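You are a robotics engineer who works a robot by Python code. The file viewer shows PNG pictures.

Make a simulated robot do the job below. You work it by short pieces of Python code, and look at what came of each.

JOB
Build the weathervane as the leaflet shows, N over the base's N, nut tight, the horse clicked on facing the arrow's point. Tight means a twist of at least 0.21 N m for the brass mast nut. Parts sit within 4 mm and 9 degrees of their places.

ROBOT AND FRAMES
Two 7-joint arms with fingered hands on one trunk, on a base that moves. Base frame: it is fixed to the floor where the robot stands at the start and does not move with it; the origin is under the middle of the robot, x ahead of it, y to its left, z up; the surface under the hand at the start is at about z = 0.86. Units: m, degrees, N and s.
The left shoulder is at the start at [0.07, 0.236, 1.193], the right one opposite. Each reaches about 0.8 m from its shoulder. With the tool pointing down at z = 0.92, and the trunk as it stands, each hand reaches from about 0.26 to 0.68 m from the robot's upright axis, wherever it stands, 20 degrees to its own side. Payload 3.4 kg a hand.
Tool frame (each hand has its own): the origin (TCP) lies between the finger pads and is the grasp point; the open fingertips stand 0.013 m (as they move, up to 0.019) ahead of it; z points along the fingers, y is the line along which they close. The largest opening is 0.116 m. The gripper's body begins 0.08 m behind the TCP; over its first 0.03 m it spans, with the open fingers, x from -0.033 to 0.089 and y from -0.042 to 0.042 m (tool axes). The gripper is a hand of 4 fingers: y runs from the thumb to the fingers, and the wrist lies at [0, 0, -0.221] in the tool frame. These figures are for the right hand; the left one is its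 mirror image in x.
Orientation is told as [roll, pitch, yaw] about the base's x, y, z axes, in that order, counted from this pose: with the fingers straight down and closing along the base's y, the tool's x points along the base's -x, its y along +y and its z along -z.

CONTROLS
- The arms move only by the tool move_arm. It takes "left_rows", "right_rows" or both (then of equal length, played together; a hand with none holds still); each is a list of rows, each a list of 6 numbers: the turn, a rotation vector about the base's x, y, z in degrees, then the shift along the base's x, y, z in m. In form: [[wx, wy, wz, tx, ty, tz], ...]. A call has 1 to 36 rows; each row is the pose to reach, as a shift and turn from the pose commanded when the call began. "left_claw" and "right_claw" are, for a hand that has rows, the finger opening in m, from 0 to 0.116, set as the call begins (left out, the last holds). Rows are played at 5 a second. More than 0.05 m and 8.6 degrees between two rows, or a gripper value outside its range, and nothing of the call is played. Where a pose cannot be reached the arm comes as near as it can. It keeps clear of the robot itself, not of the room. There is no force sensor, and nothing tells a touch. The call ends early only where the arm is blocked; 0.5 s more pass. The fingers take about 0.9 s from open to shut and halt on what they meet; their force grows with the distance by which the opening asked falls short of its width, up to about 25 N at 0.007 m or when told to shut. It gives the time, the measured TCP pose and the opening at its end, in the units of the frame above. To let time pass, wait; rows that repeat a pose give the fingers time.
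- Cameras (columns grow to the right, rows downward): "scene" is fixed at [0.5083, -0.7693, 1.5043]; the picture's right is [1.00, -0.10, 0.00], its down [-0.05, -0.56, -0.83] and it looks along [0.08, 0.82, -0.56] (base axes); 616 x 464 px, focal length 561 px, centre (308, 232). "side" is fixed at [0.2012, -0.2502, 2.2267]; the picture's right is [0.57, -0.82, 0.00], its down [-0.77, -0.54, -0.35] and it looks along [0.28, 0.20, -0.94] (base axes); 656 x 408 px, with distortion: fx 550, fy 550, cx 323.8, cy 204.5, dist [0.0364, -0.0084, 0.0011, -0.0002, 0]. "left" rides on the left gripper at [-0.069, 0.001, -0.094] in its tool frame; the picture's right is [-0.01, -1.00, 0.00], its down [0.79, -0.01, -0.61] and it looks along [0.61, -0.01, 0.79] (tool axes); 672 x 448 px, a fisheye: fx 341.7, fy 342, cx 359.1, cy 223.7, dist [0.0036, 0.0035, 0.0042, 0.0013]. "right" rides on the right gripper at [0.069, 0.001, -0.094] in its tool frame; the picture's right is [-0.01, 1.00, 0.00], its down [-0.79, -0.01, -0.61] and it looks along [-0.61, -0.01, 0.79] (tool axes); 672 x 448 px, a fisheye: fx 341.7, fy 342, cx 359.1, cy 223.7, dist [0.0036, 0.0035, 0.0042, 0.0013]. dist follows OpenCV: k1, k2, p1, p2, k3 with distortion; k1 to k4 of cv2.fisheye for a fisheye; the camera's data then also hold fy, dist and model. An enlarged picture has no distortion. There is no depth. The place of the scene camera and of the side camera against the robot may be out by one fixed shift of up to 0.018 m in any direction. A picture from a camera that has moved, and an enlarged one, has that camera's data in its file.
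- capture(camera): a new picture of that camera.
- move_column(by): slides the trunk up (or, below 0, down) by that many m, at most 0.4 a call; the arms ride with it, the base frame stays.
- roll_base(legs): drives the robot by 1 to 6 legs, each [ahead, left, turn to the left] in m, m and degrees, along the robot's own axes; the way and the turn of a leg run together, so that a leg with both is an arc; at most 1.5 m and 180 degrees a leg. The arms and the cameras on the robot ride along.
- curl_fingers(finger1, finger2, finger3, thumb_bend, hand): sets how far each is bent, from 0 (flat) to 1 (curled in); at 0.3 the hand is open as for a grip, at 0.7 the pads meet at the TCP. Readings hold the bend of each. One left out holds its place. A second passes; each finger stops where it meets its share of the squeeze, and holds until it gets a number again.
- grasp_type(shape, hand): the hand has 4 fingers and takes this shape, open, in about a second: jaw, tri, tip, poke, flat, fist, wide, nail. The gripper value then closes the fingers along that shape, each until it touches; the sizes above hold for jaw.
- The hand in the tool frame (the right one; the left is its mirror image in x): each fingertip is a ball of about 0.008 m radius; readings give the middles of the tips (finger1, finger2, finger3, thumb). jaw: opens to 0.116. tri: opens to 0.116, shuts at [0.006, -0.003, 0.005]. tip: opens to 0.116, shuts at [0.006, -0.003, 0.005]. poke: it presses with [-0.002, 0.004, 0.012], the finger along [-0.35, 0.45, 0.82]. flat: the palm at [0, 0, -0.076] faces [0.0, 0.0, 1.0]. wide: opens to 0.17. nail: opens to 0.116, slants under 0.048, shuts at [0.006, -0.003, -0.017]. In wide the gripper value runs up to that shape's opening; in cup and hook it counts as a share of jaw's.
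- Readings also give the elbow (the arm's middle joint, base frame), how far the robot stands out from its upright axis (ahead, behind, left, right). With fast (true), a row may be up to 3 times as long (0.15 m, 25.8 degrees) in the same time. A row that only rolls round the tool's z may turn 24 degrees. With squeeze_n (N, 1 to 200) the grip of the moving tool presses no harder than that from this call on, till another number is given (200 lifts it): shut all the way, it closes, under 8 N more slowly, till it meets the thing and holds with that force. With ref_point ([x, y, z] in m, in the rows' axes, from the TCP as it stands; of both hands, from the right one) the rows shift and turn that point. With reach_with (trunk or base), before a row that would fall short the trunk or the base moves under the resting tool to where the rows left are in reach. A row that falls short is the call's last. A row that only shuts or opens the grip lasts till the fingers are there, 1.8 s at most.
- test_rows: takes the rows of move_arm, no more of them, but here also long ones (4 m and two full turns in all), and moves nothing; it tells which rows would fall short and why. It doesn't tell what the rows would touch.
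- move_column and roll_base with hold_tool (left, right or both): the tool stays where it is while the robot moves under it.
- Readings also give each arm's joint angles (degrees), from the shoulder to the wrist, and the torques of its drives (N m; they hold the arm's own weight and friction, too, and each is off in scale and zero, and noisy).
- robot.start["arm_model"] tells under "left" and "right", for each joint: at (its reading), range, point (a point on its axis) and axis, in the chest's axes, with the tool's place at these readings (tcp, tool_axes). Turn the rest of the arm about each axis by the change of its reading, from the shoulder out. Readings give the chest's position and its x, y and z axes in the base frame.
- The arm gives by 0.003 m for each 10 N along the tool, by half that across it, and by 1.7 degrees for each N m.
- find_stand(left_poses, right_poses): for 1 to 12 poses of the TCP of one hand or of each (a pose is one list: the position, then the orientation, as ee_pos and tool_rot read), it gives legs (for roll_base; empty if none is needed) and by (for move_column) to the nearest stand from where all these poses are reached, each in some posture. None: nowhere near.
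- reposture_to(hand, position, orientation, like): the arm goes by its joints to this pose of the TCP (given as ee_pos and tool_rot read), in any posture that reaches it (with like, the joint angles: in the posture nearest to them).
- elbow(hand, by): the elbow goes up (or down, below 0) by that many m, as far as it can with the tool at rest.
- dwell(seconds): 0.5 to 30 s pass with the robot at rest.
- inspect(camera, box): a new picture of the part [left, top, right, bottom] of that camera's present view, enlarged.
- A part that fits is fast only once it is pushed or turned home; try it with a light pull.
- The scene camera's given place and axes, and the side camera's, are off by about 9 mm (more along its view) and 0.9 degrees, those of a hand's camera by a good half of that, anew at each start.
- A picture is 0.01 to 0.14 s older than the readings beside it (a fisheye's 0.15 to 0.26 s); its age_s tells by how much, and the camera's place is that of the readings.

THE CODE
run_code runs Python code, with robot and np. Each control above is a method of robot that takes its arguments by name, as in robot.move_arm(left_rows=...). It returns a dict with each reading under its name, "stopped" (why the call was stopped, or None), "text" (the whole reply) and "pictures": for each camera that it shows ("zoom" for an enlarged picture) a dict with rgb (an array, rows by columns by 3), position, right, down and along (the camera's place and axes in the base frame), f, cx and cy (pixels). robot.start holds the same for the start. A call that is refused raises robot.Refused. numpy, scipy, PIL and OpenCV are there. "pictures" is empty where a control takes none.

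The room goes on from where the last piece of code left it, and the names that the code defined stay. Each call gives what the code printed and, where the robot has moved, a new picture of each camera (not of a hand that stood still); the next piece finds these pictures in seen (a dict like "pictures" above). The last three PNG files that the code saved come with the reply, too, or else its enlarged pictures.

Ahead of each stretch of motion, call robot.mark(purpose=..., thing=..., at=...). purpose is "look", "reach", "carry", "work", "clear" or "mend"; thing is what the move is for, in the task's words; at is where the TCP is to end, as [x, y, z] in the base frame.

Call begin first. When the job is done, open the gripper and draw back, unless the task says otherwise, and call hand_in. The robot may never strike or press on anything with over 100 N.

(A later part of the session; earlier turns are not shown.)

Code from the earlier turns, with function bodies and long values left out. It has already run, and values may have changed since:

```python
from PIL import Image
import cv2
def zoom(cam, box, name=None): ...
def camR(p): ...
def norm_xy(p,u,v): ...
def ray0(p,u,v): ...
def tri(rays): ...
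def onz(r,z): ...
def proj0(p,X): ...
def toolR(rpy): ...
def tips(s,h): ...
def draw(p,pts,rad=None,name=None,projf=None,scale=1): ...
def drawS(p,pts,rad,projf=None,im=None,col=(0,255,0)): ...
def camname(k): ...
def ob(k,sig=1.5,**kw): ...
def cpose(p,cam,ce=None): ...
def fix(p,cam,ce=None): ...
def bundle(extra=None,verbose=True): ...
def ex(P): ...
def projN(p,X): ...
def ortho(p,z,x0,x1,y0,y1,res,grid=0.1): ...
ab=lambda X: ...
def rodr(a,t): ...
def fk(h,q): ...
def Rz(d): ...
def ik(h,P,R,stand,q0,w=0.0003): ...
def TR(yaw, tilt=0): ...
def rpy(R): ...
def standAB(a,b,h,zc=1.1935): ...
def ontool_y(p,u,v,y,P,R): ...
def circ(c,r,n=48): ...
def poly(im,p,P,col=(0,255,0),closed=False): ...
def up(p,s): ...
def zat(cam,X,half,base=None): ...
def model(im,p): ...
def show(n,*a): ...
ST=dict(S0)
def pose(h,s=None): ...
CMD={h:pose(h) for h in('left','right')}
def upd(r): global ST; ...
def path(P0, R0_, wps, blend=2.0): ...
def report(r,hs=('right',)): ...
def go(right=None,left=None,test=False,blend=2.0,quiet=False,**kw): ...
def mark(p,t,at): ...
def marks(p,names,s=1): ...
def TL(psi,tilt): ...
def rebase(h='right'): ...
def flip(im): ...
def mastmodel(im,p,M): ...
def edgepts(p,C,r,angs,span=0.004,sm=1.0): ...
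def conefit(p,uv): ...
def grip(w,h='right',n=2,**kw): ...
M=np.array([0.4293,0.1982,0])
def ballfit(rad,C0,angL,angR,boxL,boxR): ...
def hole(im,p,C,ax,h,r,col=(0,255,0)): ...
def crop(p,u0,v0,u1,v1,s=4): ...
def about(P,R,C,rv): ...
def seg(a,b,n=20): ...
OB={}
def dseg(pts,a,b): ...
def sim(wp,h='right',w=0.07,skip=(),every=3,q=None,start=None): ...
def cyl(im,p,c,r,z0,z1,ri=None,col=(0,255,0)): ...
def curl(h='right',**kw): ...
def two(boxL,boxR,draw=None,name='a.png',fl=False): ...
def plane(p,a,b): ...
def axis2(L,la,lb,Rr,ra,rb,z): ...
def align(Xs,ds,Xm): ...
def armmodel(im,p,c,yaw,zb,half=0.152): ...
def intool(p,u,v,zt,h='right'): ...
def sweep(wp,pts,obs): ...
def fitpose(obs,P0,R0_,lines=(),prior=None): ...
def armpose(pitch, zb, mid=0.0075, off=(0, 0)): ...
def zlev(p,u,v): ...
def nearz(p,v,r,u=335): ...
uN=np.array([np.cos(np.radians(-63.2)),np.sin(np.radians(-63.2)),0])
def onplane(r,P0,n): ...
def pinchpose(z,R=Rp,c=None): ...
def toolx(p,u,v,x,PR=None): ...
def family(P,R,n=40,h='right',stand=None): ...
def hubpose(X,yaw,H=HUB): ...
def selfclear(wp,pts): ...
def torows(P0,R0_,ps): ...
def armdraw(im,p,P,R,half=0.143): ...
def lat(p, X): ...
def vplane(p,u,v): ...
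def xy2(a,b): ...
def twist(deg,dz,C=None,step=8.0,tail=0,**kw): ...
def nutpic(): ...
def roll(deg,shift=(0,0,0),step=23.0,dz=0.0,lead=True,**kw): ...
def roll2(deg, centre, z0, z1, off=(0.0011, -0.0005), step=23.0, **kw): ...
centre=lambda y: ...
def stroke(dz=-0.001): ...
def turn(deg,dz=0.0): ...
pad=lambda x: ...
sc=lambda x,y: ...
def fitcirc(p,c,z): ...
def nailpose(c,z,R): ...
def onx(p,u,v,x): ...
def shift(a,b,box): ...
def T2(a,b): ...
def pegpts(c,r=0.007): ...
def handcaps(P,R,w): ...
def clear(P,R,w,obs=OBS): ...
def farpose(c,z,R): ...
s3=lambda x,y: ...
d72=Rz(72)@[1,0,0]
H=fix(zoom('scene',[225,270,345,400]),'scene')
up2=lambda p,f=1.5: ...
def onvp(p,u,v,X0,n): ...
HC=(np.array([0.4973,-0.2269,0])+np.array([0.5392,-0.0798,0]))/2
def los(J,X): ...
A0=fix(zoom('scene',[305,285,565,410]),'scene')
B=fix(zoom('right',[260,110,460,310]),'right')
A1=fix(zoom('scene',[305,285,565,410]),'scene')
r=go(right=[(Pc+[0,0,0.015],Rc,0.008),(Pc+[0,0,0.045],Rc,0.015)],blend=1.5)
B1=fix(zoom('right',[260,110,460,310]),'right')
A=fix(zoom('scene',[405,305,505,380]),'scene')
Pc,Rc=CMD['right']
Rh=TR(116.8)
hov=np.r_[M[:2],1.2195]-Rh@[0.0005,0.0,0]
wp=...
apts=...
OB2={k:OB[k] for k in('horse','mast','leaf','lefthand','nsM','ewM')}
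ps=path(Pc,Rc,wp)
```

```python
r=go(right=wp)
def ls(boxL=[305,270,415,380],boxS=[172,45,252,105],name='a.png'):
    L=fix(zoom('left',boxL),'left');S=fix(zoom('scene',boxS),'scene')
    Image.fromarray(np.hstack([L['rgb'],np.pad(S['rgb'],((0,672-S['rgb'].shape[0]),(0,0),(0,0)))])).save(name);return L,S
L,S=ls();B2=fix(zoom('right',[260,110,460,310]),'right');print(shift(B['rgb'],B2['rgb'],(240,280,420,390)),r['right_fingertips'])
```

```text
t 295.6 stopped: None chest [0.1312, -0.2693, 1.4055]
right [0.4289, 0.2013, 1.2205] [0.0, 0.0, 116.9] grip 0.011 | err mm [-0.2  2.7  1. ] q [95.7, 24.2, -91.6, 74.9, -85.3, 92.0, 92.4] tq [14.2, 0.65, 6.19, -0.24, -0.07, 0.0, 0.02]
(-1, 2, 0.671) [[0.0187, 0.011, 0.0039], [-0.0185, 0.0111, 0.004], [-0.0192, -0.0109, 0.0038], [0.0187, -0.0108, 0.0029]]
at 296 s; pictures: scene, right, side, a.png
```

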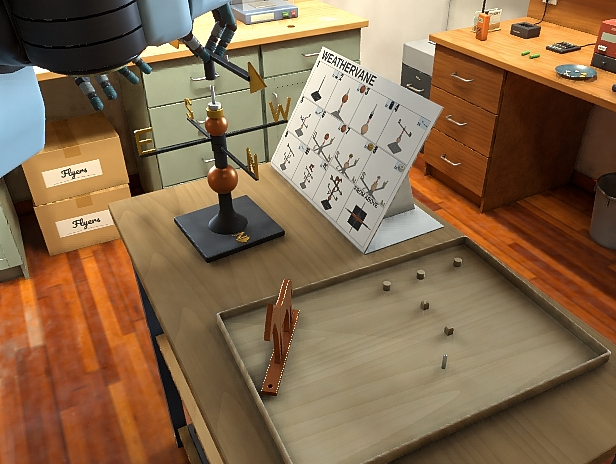

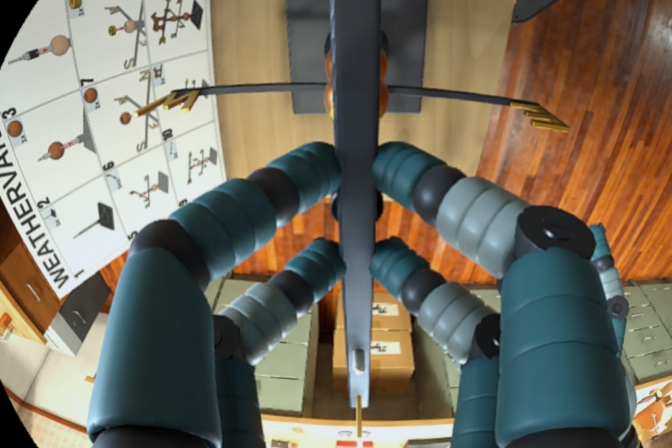

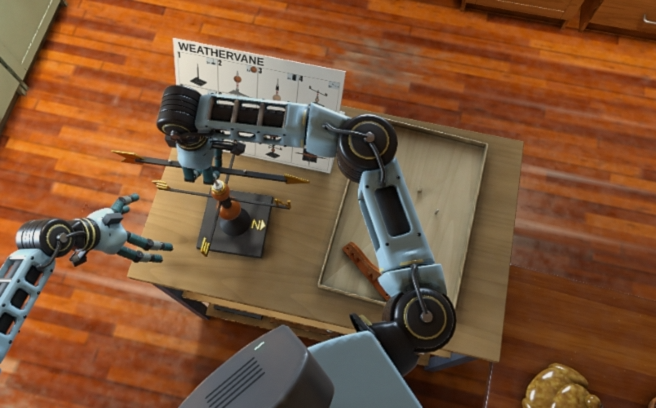

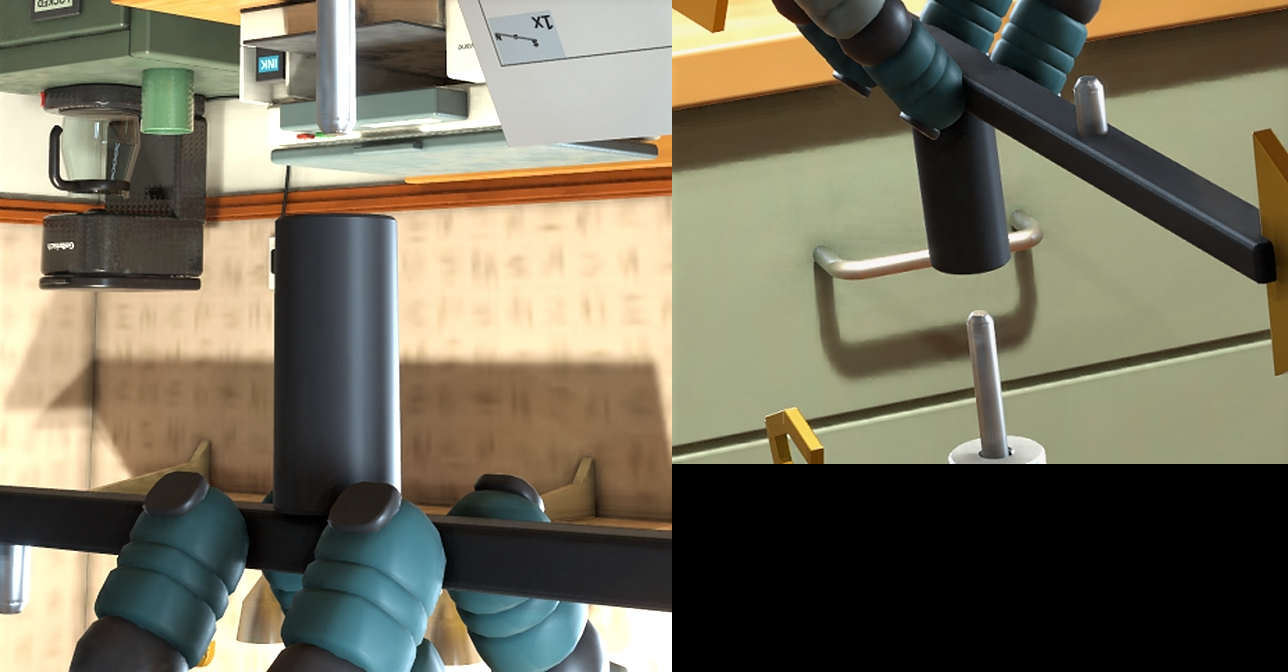

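```python
def edges(p,v,u0,u1,wd=5):
    g=cv2.GaussianBlur(p['rgb'].astype(np.float32),(0,0),0.8)[v-3:v+4].mean(0);d=np.linalg.norm(g[2:]-g[:-2],axis=1);out=[]
    for u in(u0,u1):
        i=u-1-wd+np.argmax(d[u-1-wd:u+wd]);a,b,c=d[i-1:i+2];out.append(i+1+0.5*(a-c)/(a-2*b+c-1e-9))
    return out
def cen(p,v,u0,u1,wd=5):
    e=edges(p,v,u0,u1,wd);print(v,np.round(e,1),round(e[1]-e[0],1),round(sum(e)/2,2));return (sum(e)/2,v)
sk=axis2(L,cen(L,235,275,397),cen(L,440,274,400),S,cen(S,150,918-672,997-672),cen(S,215,926-672,1004-672),1.172)
sp=axis2(L,cen(L,20,318,356),cen(L,110,318,356),S,cen(S,345,969-672,996-672,4),cen(S,425,978-672,1004-672,4),1.1605)
print(sk,sp,'off mm',(sp[0]-sk[0])*1e3,'tilt',np.degrees(sk[1]-sp[1]),'bottom z',zlev(L,336,217),zlev(L,337,133))
```

```text
235 [274.7 391.6] 116.9 333.14
440 [273.3 400. ] 126.7 336.65
150 [242.7 325.1] 82.4 283.89
215 [251.7 333.1] 81.4 292.37
20 [317.  354.9] 37.9 335.91
110 [316.8 355.8] 39.0 336.27
345 [296.5 323.6] 27.1 310.07
425 [306.5 328.8] 22.2 317.66
(array([0.4284, 0.1982, 1.172 ]), array([-0.0126,  0.0175,  1.    ])) (array([0.4289, 0.1987, 1.1605]), array([ 0.0237, -0.009 ,  1.    ])) off mm [  0.4856   0.4459 -11.5   ] tilt [-2.0775  1.5202  0.    ] bottom z [0.4294 0.1984 1.1713] [0.4294 0.1986 1.1592]
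at 296 s; pictures: none, as the robot has not moved
```

```python
def prof(p,v,u0,n=7):
    g=p['rgb'][v-2:v+3].astype(float).mean(0);print(v,u0-n,[tuple(int(x) for x in g[u][[0,2]]) for u in range(u0-n,u0+n+1)])
for v,us in((300,(275,398)),(440,(274,400))):
    for u in us: prof(L,v,u,5)
for v,us in((345,(297,323)),(425,(306,332))):
    for u in us: prof(S,v,u,5)
```

```text
300 270 [(245, 176), (239, 171), (255, 194), (250, 195), (120, 84), (47, 29), (42, 32), (38, 31), (35, 31), (33, 29), (34, 30)]
300 393 [(203, 243), (222, 255), (232, 255), (224, 250), (215, 222), (233, 206), (248, 193), (254, 186), (254, 184), (253, 182), (254, 183)]
440 269 [(135, 79), (136, 79), (139, 83), (134, 85), (107, 71), (61, 39), (41, 30), (43, 36), (39, 34), (37, 32), (34, 30)]
440 395 [(248, 255), (253, 255), (253, 254), (254, 255), (255, 255), (183, 168), (104, 66), (120, 68), (132, 77), (129, 73), (128, 72)]
345 292 [(71, 38), (72, 39), (72, 39), (64, 31), (83, 51), (116, 85), (135, 103), (126, 93), (128, 96), (133, 103), (128, 104)]
345 318 [(162, 173), (207, 219), (241, 247), (246, 246), (249, 248), (209, 207), (124, 117), (68, 52), (79, 58), (81, 57), (80, 55)]
425 301 [(156, 126), (155, 125), (156, 125), (156, 126), (165, 135), (151, 119), (115, 81), (103, 68), (101, 66), (104, 70), (101, 71)]
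425 327 [(131, 126), (143, 147), (170, 183), (212, 231), (217, 236), (193, 203), (164, 158), (150, 130), (155, 127), (156, 126), (156, 125)]
at 296 s; pictures: none, as the robot has not moved
```

```python
Pc,Rc=CMD['right'];P1=Pc+[0.0004,0.0001,0]
r=go(right=[(P1+[0,0,-0.009],Rc,0.006),(P1+[0,0,-0.018],Rc,0.003)],blend=1.3)
L,S=ls([305,240,415,350],[172,55,252,115]);B2=fix(zoom('right',[260,110,460,310]),'right');print(r['right_fingertips'])
```

```text
t 298.2 stopped: None chest [0.1309, -0.2693, 1.4055]
right [0.4294, 0.2009, 1.2033] [0.1, 0.0, 116.9] grip 0.0108 | err mm [-0.1  2.2  1.8] q [94.0, 24.6, -92.3, 75.2, -86.4, 90.1, 92.3] tq [14.49, 1.14, 6.06, -0.47, -0.26, 0.14, -0.04]
[[0.0187, 0.011, 0.0039], [-0.0185, 0.0111, 0.004], [-0.0192, -0.0109, 0.0038], [0.0187, -0.0108, 0.0029]]
at 298 s; pictures: scene, right, side, a.png
```

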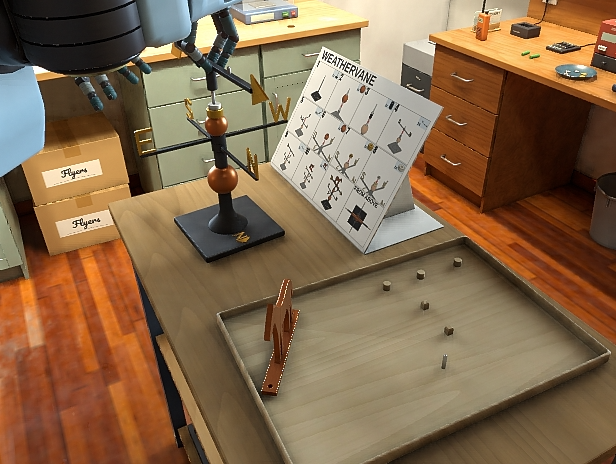

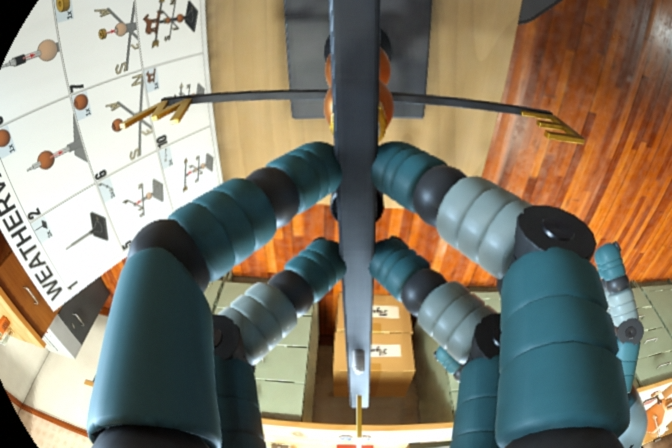

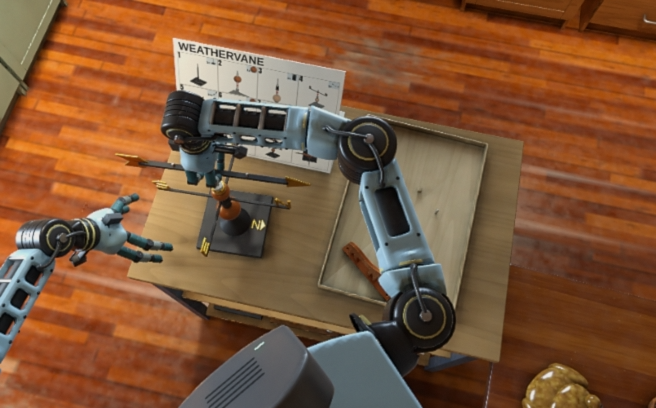

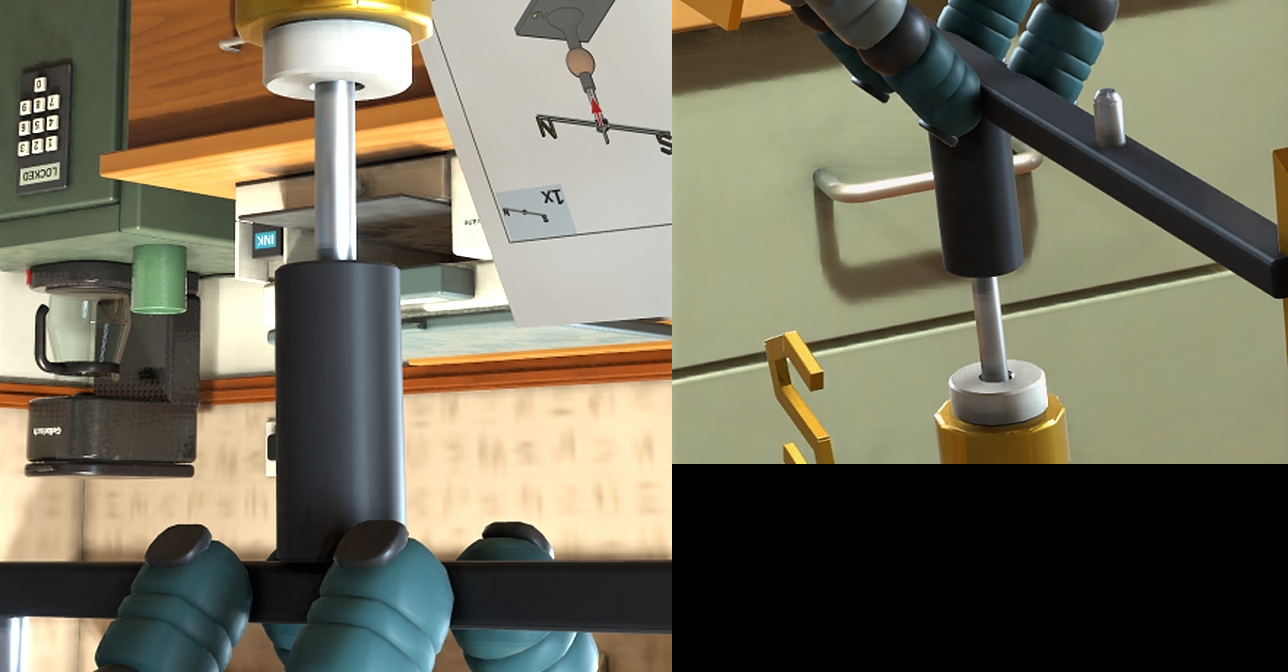

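```python
Pc,Rc=CMD['right'];P1=Pc-0.0004*d72
r=go(right=[(P1+[0,0,-0.022],Rc,0.007),(P1+[0,0,-0.0278],Rc,0.003)],blend=1.3)
L,S=ls([305,220,415,330],[172,65,252,125]);print(r['right_fingertips'])
```

```text
t 299.9 stopped: None chest [0.131, -0.2692, 1.4056]
right [0.4302, 0.198, 1.1762] [0.0, -0.1, 116.9] grip 0.0108 | err mm [ 0.8 -0.4  2.5] q [91.6, 24.9, -93.5, 75.8, -88.1, 87.4, 92.6] tq [13.08, 0.31, 5.2, -0.17, -0.23, 0.23, 0.03]
[[0.0187, 0.011, 0.0039], [-0.0185, 0.0111, 0.004], [-0.0192, -0.0109, 0.0038], [0.0187, -0.0108, 0.0029]]
at 300 s; pictures: scene, right, side, a.png
```

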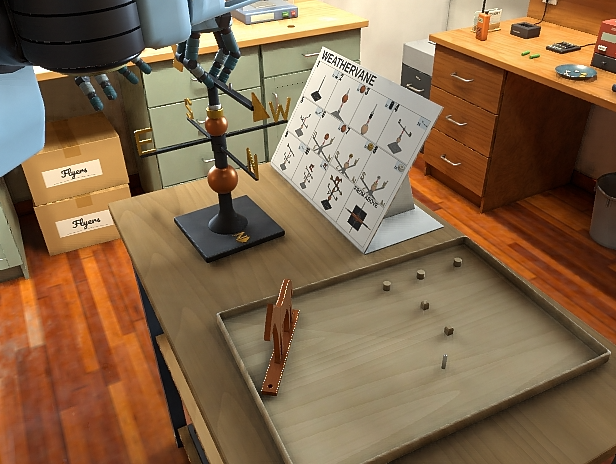

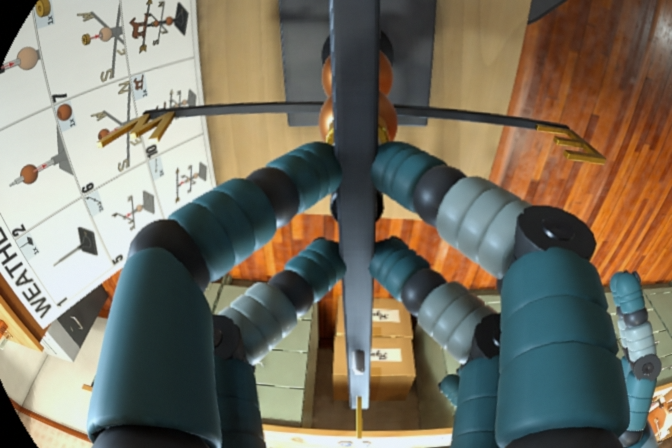

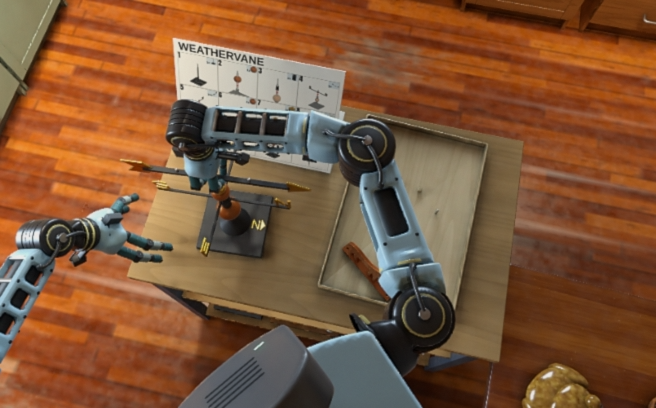

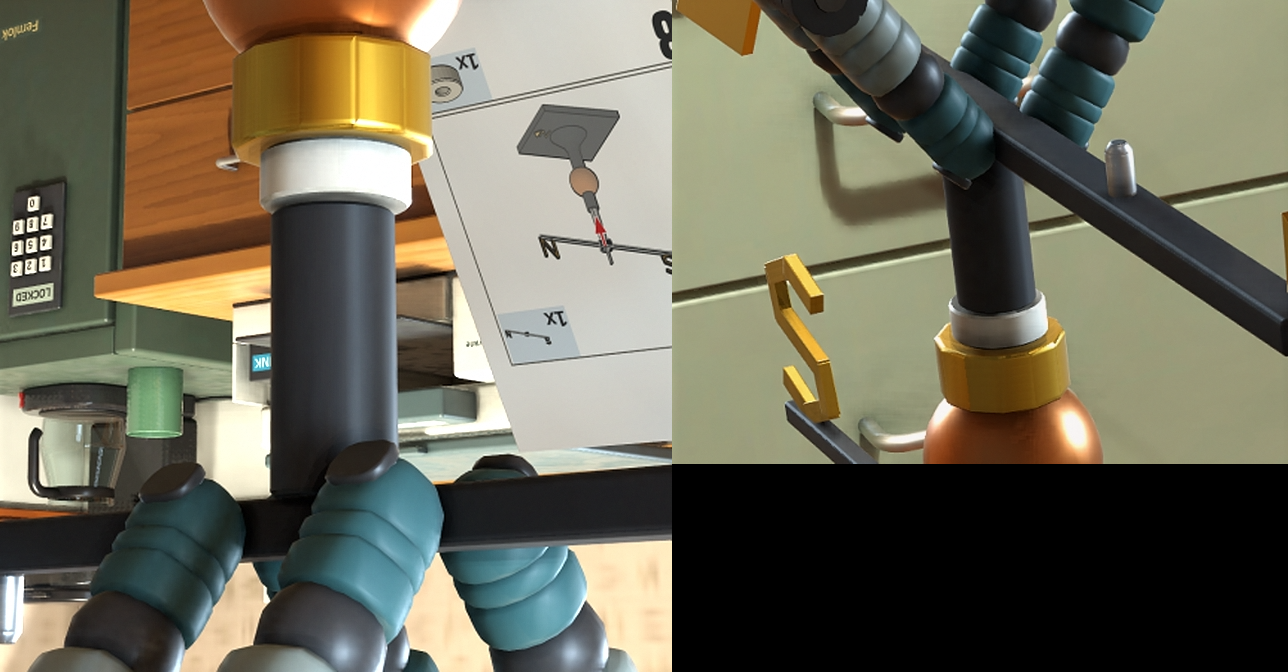

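```python
Pc,Rc=CMD['right'];mark('clear','arrow',Pc+[0,0,0.05])
grip(0.032,n=1,squeeze_n=200)
L,S=ls([305,220,415,330],[172,65,252,125])
p=fix(robot.capture(camera='left')['pictures']['left'],'left');uv=projN(p,np.r_[HC[:2],0.93])[0];print(uv)
Hl=fix(zoom('left',[int(uv[0]-65),max(0,int(uv[1]-65)),int(uv[0]+65),int(uv[1]+65)]),'left')
Image.fromarray(Hl['rgb']).save('b.png');Image.fromarray(p['rgb']).save('c.png')
```

```text
grip 0.0334 None [[0.0185, 0.0247, 0.0039], [-0.0187, 0.0236, 0.0039], [-0.0181, -0.0242, 0.0039], [0.019, -0.0236, 0.004]] [0.59, 0.59, 0.59, 0.58]
[181.1622 165.2886]
at 301 s; pictures: scene, right, side, a.png, b.png, c.png
```

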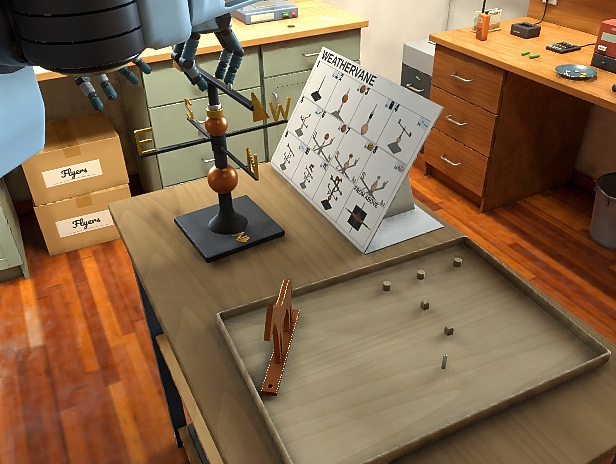

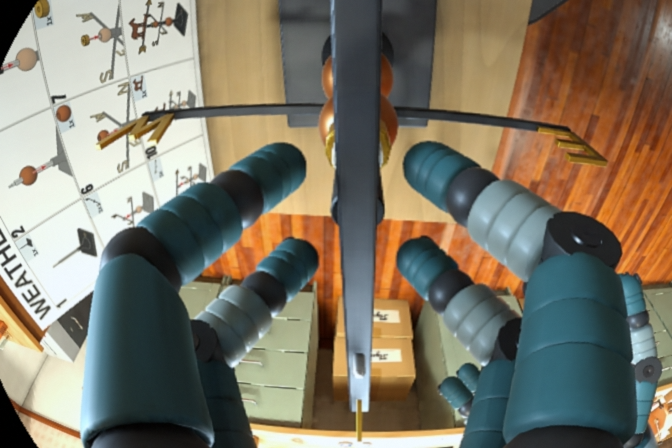

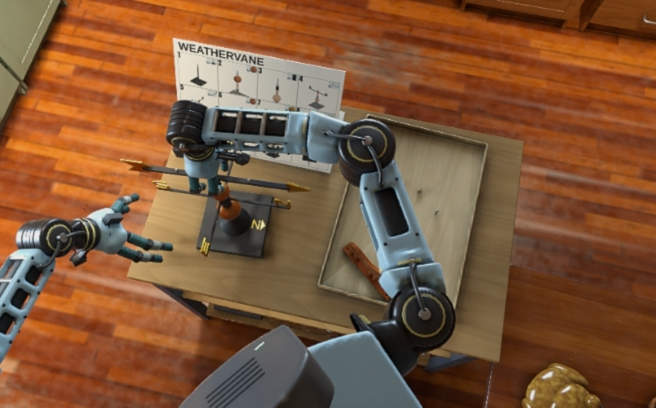

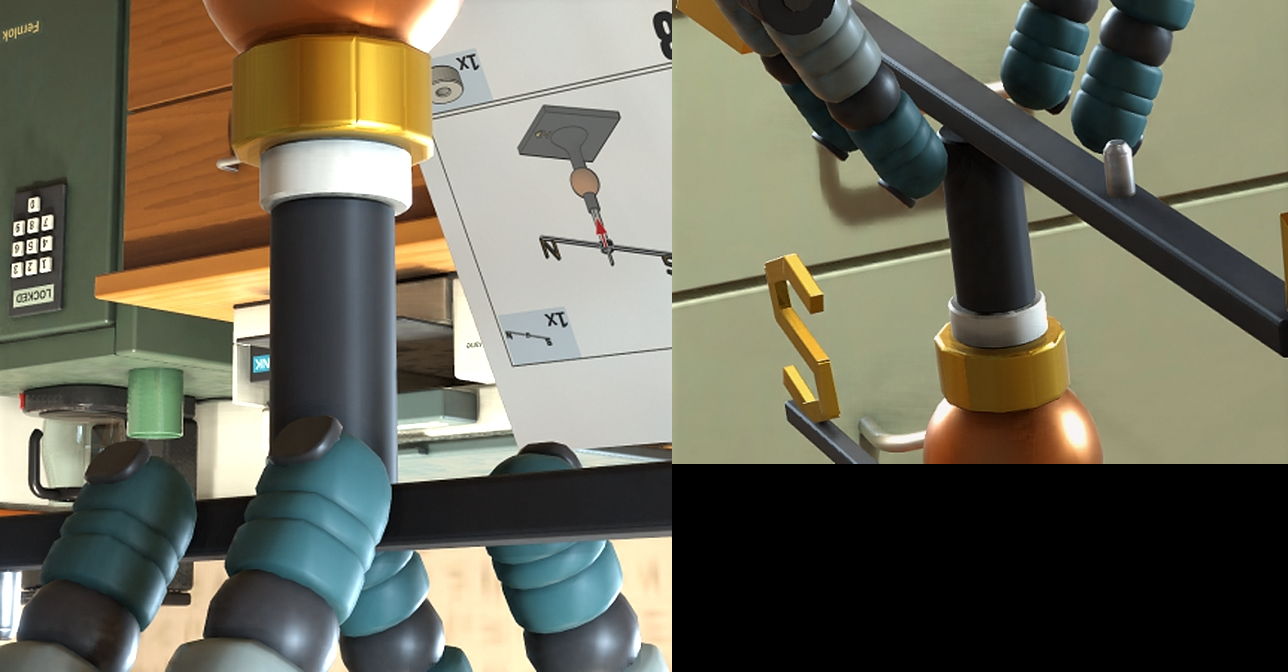

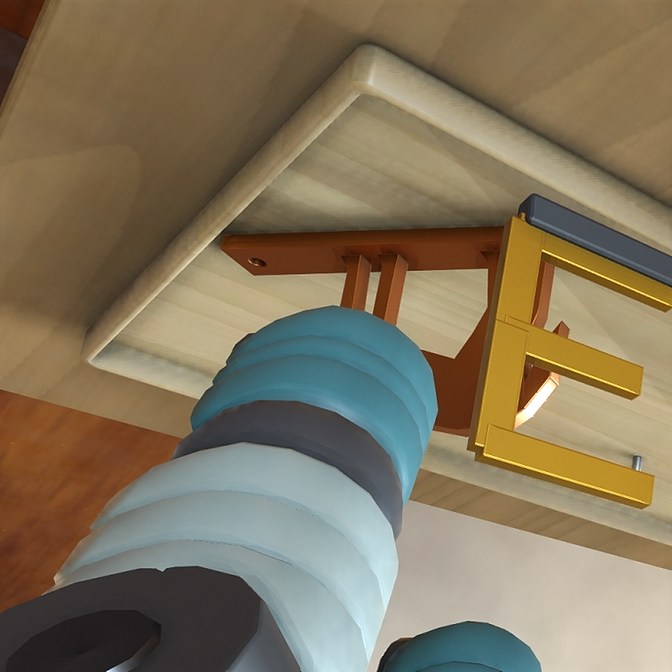

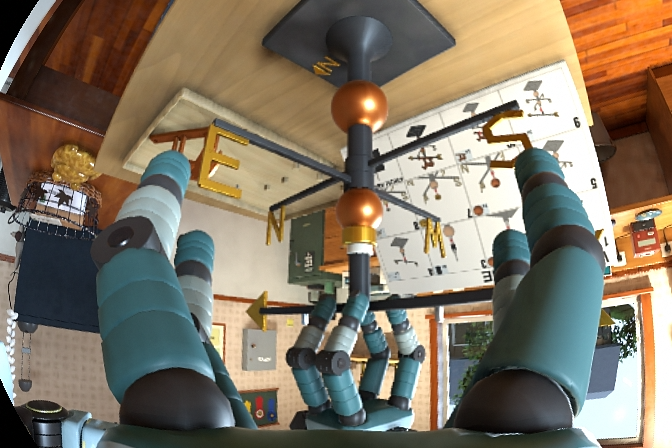

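```python
k=1/1.7
hF,e=tri([ray0(H,435*k,705*k),ray0(Hl,257,261)]);print('hF tri',hF,e)
zt=0.872
pts={n:onz(ray0(H,u*k,v*k),zt) for n,(u,v) in dict(FL_=(380,734),FR=(473,743),RR=(610,243),hF=(435,705),hR=(570,263)).items()}
uh=pts['hF']-pts['hR'];print(np.linalg.norm(uh),np.degrees(np.arctan2(uh[1],uh[0])))
ue=pts['FR']-pts['RR'];print(np.linalg.norm(ue),np.degrees(np.arctan2(ue[1],ue[0])))
uh=ue/np.linalg.norm(ue);vh=np.cross([0,0,1],uh);Hc=pts['hF']-0.076*uh
for n,X in pts.items(): print(n,X.round(4),round((X-Hc)@uh,4),round((X-Hc)@vh,4))
print('plate thickness',zt-onvp(H,472*k,767*k,pts['FR'],uh)[2])
for uv in((459,563),(494,568)): X=onz(ray0(H,uv[0]*k,uv[1]*k),zt);print('foot',(X-Hc)@uh,(X-Hc)@vh)
xs=np.arange(0.1,-0.1,-0.00025);zs=np.arange(1.015,0.86,-0.00025)
G=Hc[None,None]*[1,1,0]+xs[None,:,None]*uh+0.005*vh+zs[:,None,None]*np.array([0,0,1.])
Hz=fix(zoom('scene',[220,272,340,398]),'scene')
uv=projN(Hz,G.reshape(-1,3)).reshape(len(zs),len(xs),2).astype(np.float32)
im=cv2.remap(cv2.convertScaleAbs(Hz['rgb'],alpha=1.4),uv[...,0],uv[...,1],cv2.INTER_CUBIC)
for x in np.arange(-0.08,0.081,0.02): u=int((0.1-x)/0.00025);cv2.line(im,(u,0),(u,15),(0,0,255),1);cv2.putText(im,f'{x*1e3:.0f}',(u-10,30),0,0.45,(0,0,255))
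for z in np.arange(0,0.141,0.02): v=int((1.015-zt-z)/0.00025);cv2.line(im,(0,v),(15,v),(0,0,255),1);cv2.putText(im,f'{z*1e3:.0f}',(18,v+5),0,0.45,(0,0,255))
Image.fromarray(im).save('a.png')
```

```text
hF tri [ 0.4978 -0.225   0.8708] [0.000872052954998764, 0.0008720529549985911]
0.15243041043533648 -106.06828464439643
0.171257429815577 -105.3324977339982
FL_ [ 0.4841 -0.2337  0.872 ] 0.0862 -0.0106
FR [ 0.5054 -0.2386  0.872 ] 0.0854 0.0111
RR [ 0.5507 -0.0735  0.872 ] -0.0858 0.0111
hF [ 0.4971 -0.2266  0.872 ] 0.076 0.0
hR [ 0.5393 -0.0801  0.872 ] -0.0764 0.002
plate thickness 0.00847904143679068
foot 0.032449417135528194 -0.004093463886348089
foot 0.03270655898163789 0.004669088150440763
at 301 s; pictures: a.png
```

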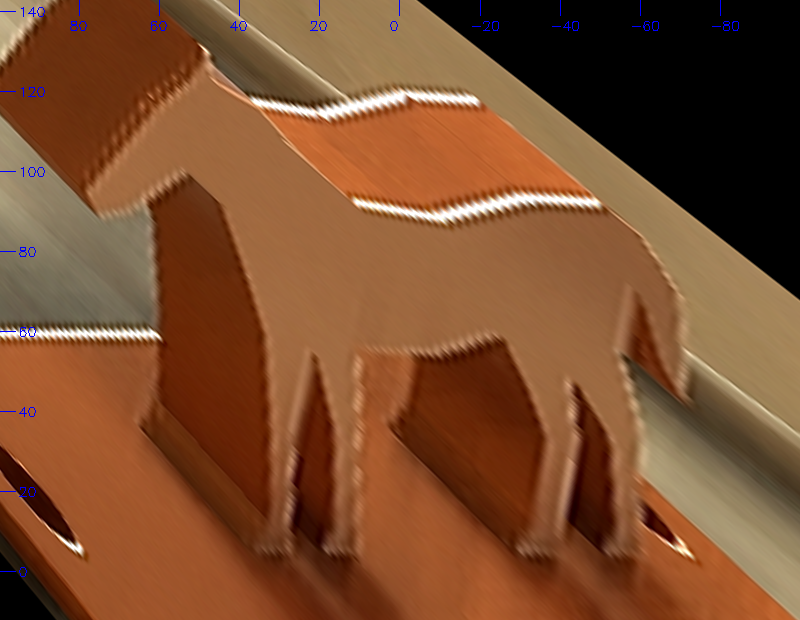

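```python
Hc=(pts['hF']+pts['hR'])/2;Hc[2]=0.8735;Hc[:2]+=[-0.0003,0.0005];yawH=74.4;uh=Rz(yawH+180)@[1,0,0];vh=np.cross([0,0,1],uh)
HO=np.array([(81,87),(53,126),(40,114),(15,88),(-8,84),(-28,89),(-46,88),(-58,78),(-67,62),(-67,40),(-55,66),(-52,50),(-55,0),(-25,0),(-32,30),(-22,54),(-5,50),(14,51),(15,0),(40,0),(37,52),(48,88),(56,95),(78,85)])*1e-3
OB['horse']=np.array([Hc+x*uh+[0,0,z] for a,b in zip(HO,np.roll(HO,-1,0)) for x,z in np.linspace(a,b,5)])
OB['arrowM']=np.array([np.r_[M[:2],1.171]+s*uN+[0,0,z] for s in np.linspace(-0.19,0.205,60) for z in(0,0.004)]+[np.r_[M[:2],z]+s*uN for s,z in((0.076,1.187),(-0.076,1.187),(0.155,1.195),(-0.15,1.2),(-0.19,1.2))])
OB.pop('arrow',None)
Pc,Rc=CMD['right'];Rg=TR(yawH);G0=Hc+[0,0,0.066+0.005]
wp=[(Pc+[0,0,0.05],Rc,0.025),(np.r_[0.53,0.10,1.245],TR(108),0.045),(np.r_[0.58,-0.04,1.17],TR(90),0.045),(G0+[0.005,0.008,0.10],Rg,0.04),(G0+[0,0,0.045],Rg,0.02)]
q=sim(wp,w=0.036,every=2);t=go(right=wp+[(G0,Rg,0.02)],test=True)
```

```text
0 [0.429 0.198 1.18 ] [ 92.  24. -93.  74. -88.  88.  92.] 0.0 elb [ 0.55 -0.08  1.41]
2 [0.435 0.193 1.217] [ 95.  26. -92.  76. -86.  92.  92.] 0.0 elb [ 0.56 -0.09  1.43]
4 [0.484 0.145 1.235] [ 97.  40. -91.  88. -85.  94.  96.] 0.0 elb [ 0.6  -0.14  1.43]
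6 [0.535 0.083 1.234] [ 98.  56. -91. 101. -85.  94.  99.] 0.0 elb [ 0.63 -0.2   1.43]
8 [0.561 0.013 1.198] [ 95.  72. -93. 115. -88.  91. 105.] 0.0 elb [ 0.65 -0.28  1.41]
10 [ 0.572 -0.051  1.156] [ 91.  86. -97. 126. -93.  85. 111.] 0.0 elb [ 0.64 -0.35  1.4 ]
12 [ 0.549 -0.097  1.101] [  85.   93. -103.  135. -103.   77.  121.] 0.0 elb [ 0.64 -0.38  1.4 ]
14 [ 0.526 -0.138  1.049] [  78.   96. -111.  139. -116.   68.  132.] 0.0 elb [ 0.63 -0.4   1.4 ]
16 [ 0.52  -0.15   1.008] [  73.   92. -116.  136. -124.   61.  137.] 0.0 elb [ 0.63 -0.38  1.39]
18 [ 0.518 -0.153  0.99 ] [  71.   90. -118.  134. -127.   58.  139.] 0.0 elb [ 0.64 -0.37  1.38]
{'horse': (np.float64(0.02), 'f0.019-1', 18), 'mast': (np.float64(0.026), 'f-0.0191', 0), 'leaf': (np.float64(0.244), 'f-0.019-1', 9), 'lefthand': (np.float64(0.112), 'f-0.0191', 0), 'nsM': (np.float64(0.097), 'f-0.0191', 8), 'ewM': (np.float64(0.096), 'f0.0191', 0), 'arrowM': (np.float64(0.015), 'f-0.0191', 8)}
21 rows: every row is in reach
right fingertips at the last pose, as now bent (base frame): [[0.49, -0.164, 0.941], [0.5, -0.128, 0.941], [0.547, -0.141, 0.941], [0.536, -0.177, 0.941]]
at 301 s; pictures: scene, side
```

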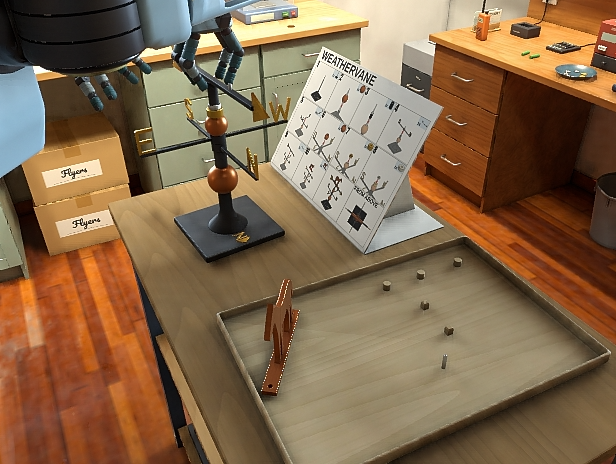

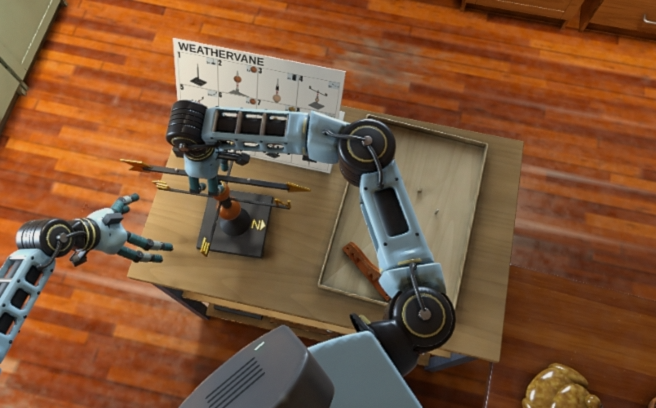

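```python
wp=[(Pc+[0,0,0.055],Rc,0.025),(np.r_[0.55,0.115,1.25],TR(108),0.045),(np.r_[0.615,-0.04,1.17],TR(90),0.045),(G0+[0.008,0.008,0.095],Rg,0.04),(G0+[0,0,0.04],Rg,0.02)]
q=sim(wp,w=0.036,every=30)
mark('reach','horse',G0)
r=go(right=wp,right_claw=0.036)
def drawhorse(im,p,c,u,col=(0,255,0),R=None):
    v=np.cross([0,0,1],u);w_=np.array([0,0,1.])
    if R is not None: u,v,w_=R.T
    for s in(-1,1):
        poly(im,p,[c+x*u+s*0.004*v+z*w_ for x,z in HO],col,True);poly(im,p,[c+s*0.076*u+0.0033*(np.cos(t)*u+np.sin(t)*v) for t in np.linspace(0,6.3,24)],col)
    for z in(0,-0.008): poly(im,p,[c+a*0.086*u+b*0.011*v+z*w_ for a,b in((1,1),(1,-1),(-1,-1),(-1,1))],col,True)
B=fix(zoom('right',[210,0,510,300]),'right');im=B['rgb'].copy();drawhorse(im,B,Hc-[0,0,0.0015],uh)
A=fix(zoom('scene',[205,240,365,400]),'scene')
Image.fromarray(np.hstack([im,B['rgb']])).save('a.png');Image.fromarray(up2(A,1.5)).save('b.png')
```

```text
0 [0.429 0.198 1.18 ] [ 92.  24. -93.  74. -88.  88.  92.] 0.0 elb [ 0.55 -0.08  1.41]
19 [ 0.518 -0.153  0.984] [  71.   89. -119.  133. -127.   58.  140.] 0.0 elb [ 0.64 -0.37  1.38]
{'horse': (np.float64(0.019), 'f0.0191', 19), 'mast': (np.float64(0.026), 'f0.0191', 0), 'leaf': (np.float64(0.22), 'f-0.019-1', 9), 'lefthand': (np.float64(0.113), 'f-0.0191', 0), 'nsM': (np.float64(0.11), 'f-0.0191', 8), 'ewM': (np.float64(0.096), 'f0.019-1', 0), 'arrowM': (np.float64(0.017), 'f0.0191', 0)}
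t 305.9 stopped: None chest [0.1309, -0.2699, 1.4004]
right [0.5181, -0.1533, 0.9841] [0.3, -0.3, 74.7] grip 0.0372 | err mm [ 0.2 -0.4 -0.4] q [67.9, 90.4, -115.1, 134.5, -127.2, 58.0, 138.9] tq [3.92, 2.63, 3.77, 2.28, 0.05, 0.11, 0.0]
at 306 s; pictures: scene, right, side, a.png, b.png
```

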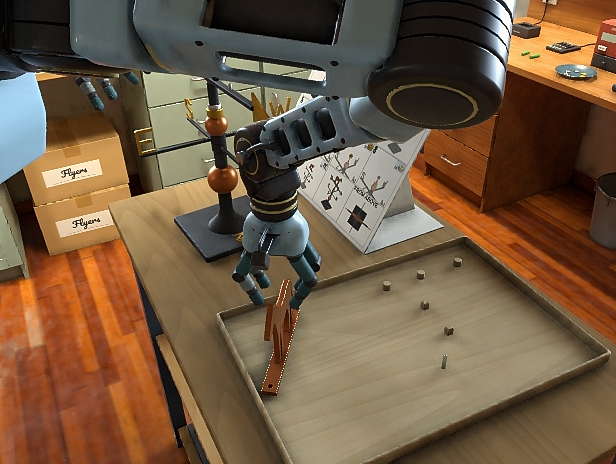

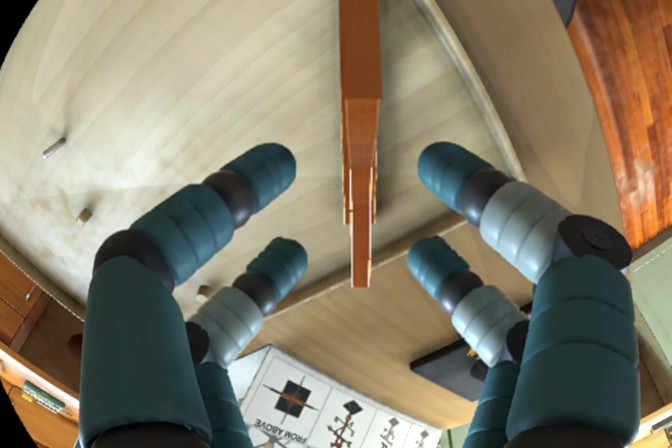

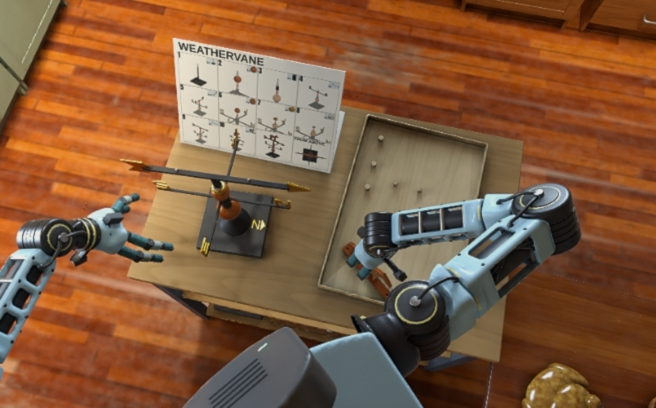

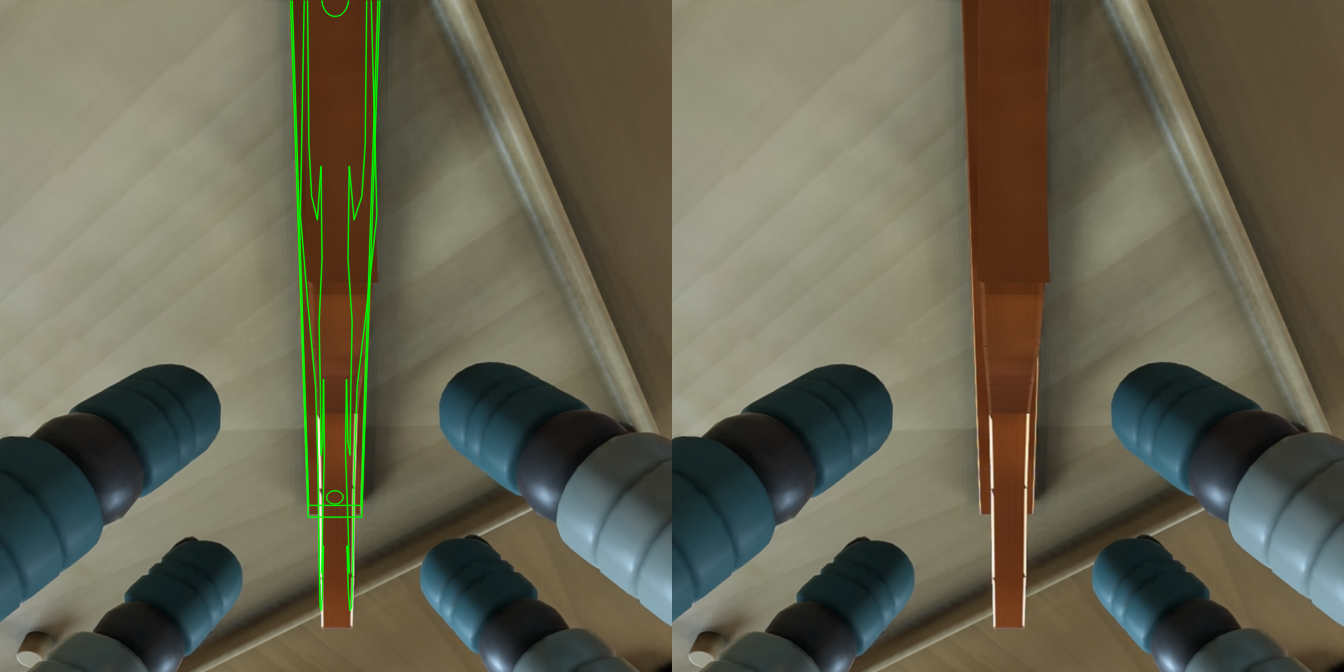

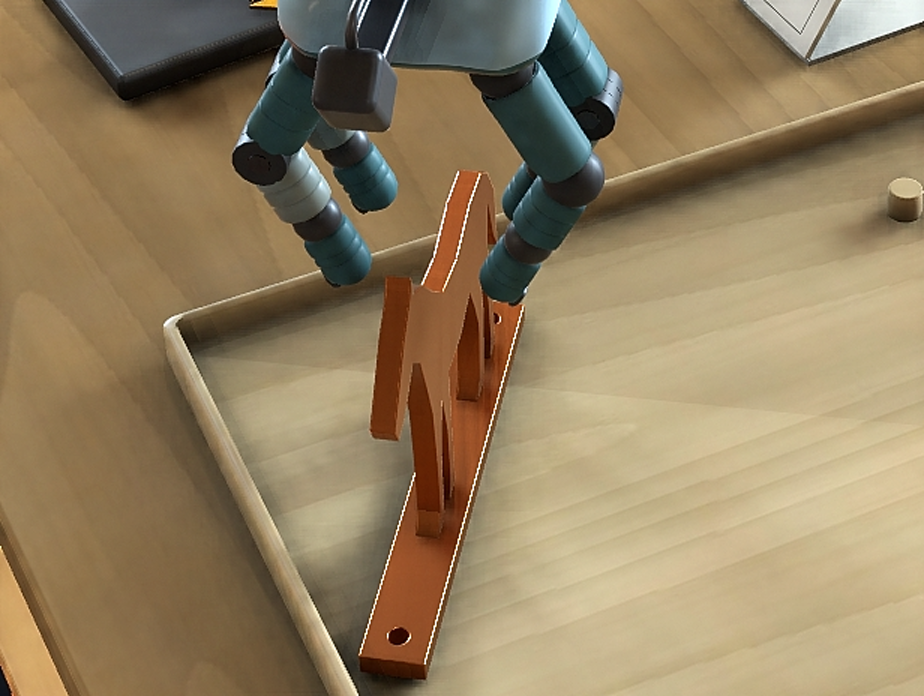

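```python
Pc,Rc=CMD['right']
r=go(right=[(np.r_[(Pc+0.001*Rc[:,1])[:2],G0[2]],Rc,0.013)],right_claw=0.022,blend=1.5)
B=fix(zoom('right',[250,110,470,330]),'right');A=fix(zoom('scene',[205,260,365,400]),'scene')
Image.fromarray(np.hstack([B['rgb'],cv2.resize(cv2.convertScaleAbs(A['rgb'],alpha=1.3),(892,672))])).save('a.png');print(tips(ST,'right'))
```

```text
t 307.6 stopped: None chest [0.1316, -0.2699, 1.4038]
right [0.5179, -0.1514, 0.9448] [0.3, -0.3, 74.7] grip 0.0222 | err mm [1.  1.2 0.3] q [67.1, 83.0, -120.9, 127.4, -131.9, 52.1, 144.1] tq [3.74, 2.85, 3.28, 2.38, 0.0, 0.03, -0.01]
[[ 0.4944 -0.1649  0.9399]
 [ 0.5038 -0.128   0.9407]
 [ 0.5426 -0.1387  0.9391]
 [ 0.5313 -0.1756  0.9402]]
at 308 s; pictures: scene, right, side, a.png
```

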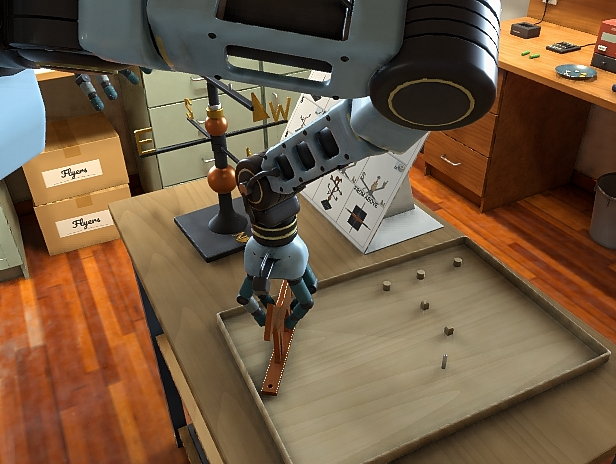

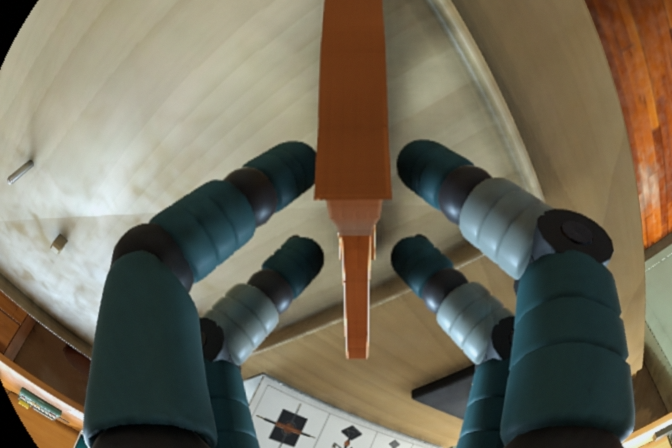

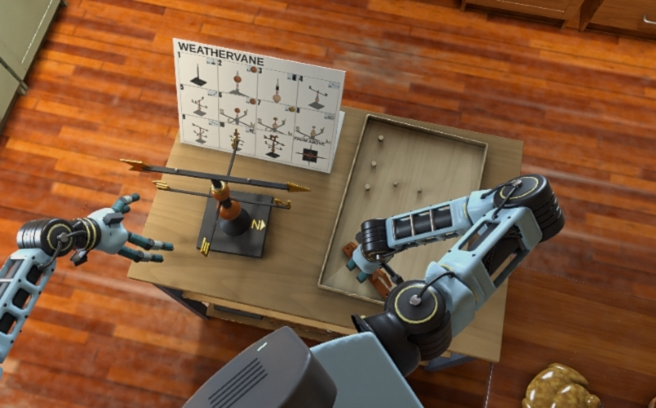

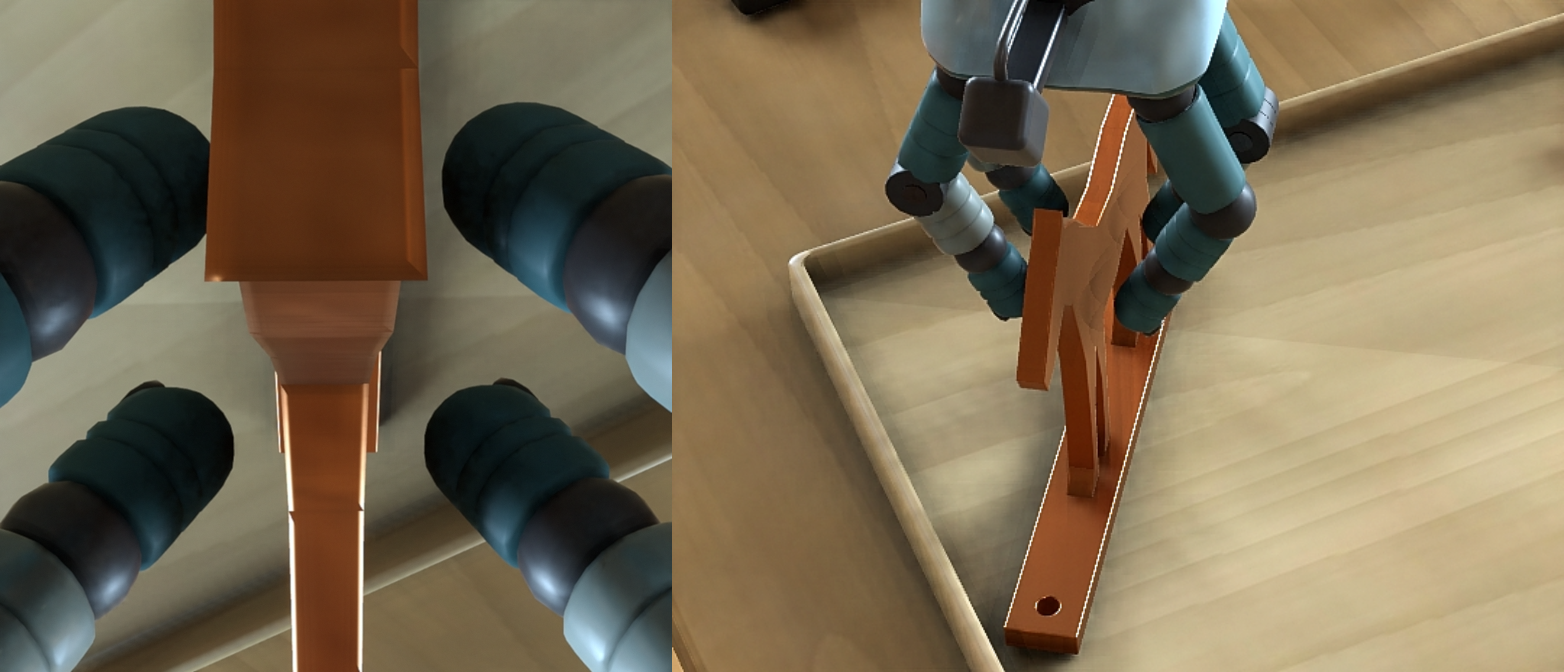

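```python
grip(0.001,squeeze_n=24)
B0=fix(zoom('right',[250,110,470,330]),'right');A0=fix(zoom('scene',[205,260,365,400]),'scene');Pg,Rg_=pose('right')
Pc,Rc=CMD['right'];mark('carry','horse',np.r_[M[:2],1.254])
r=go(right=[(Pc+[0,0,0.025],Rc,0.01)],blend=1.5)
B1=fix(zoom('right',[250,110,470,330]),'right');A1=fix(zoom('scene',[205,250,365,390]),'scene')
Image.fromarray(np.hstack([B0['rgb'],B1['rgb']])).save('a.png');Image.fromarray(np.hstack([up2(A0,1.2),up2(A1,1.2)])).save('b.png');print(r['right_fingertips'])
print(shift(B0['rgb'],B1['rgb'],(225,240,430,320)),shift(B0['rgb'],B1['rgb'],(285,480,375,560)))
```

```text
grip 0.0054 None [[0.0191, 0.0105, 0.004], [-0.0192, 0.0087, 0.0037], [-0.0197, -0.0084, 0.0046], [0.0183, -0.0073, 0.0041]] [0.69, 0.7, 0.7, 0.69]
t 310.2 stopped: None chest [0.1317, -0.2698, 1.4038]
right [0.5167, -0.1537, 0.9701] [0.3, -0.3, 74.7] grip 0.0054 | err mm [-0.2 -1.1  0.6] q [68.7, 87.3, -118.8, 131.7, -129.5, 55.6, 141.2] tq [4.39, 3.54, 3.81, 2.95, 0.07, 0.09, -0.05]
[[0.0191, 0.0105, 0.004], [-0.0192, 0.0087, 0.0037], [-0.0197, -0.0084, 0.0046], [0.0198, -0.0083, 0.0032]]
(4, 1, 0.941) (0, 2, 0.962)
at 310 s; pictures: scene, right, side, a.png, b.png
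```

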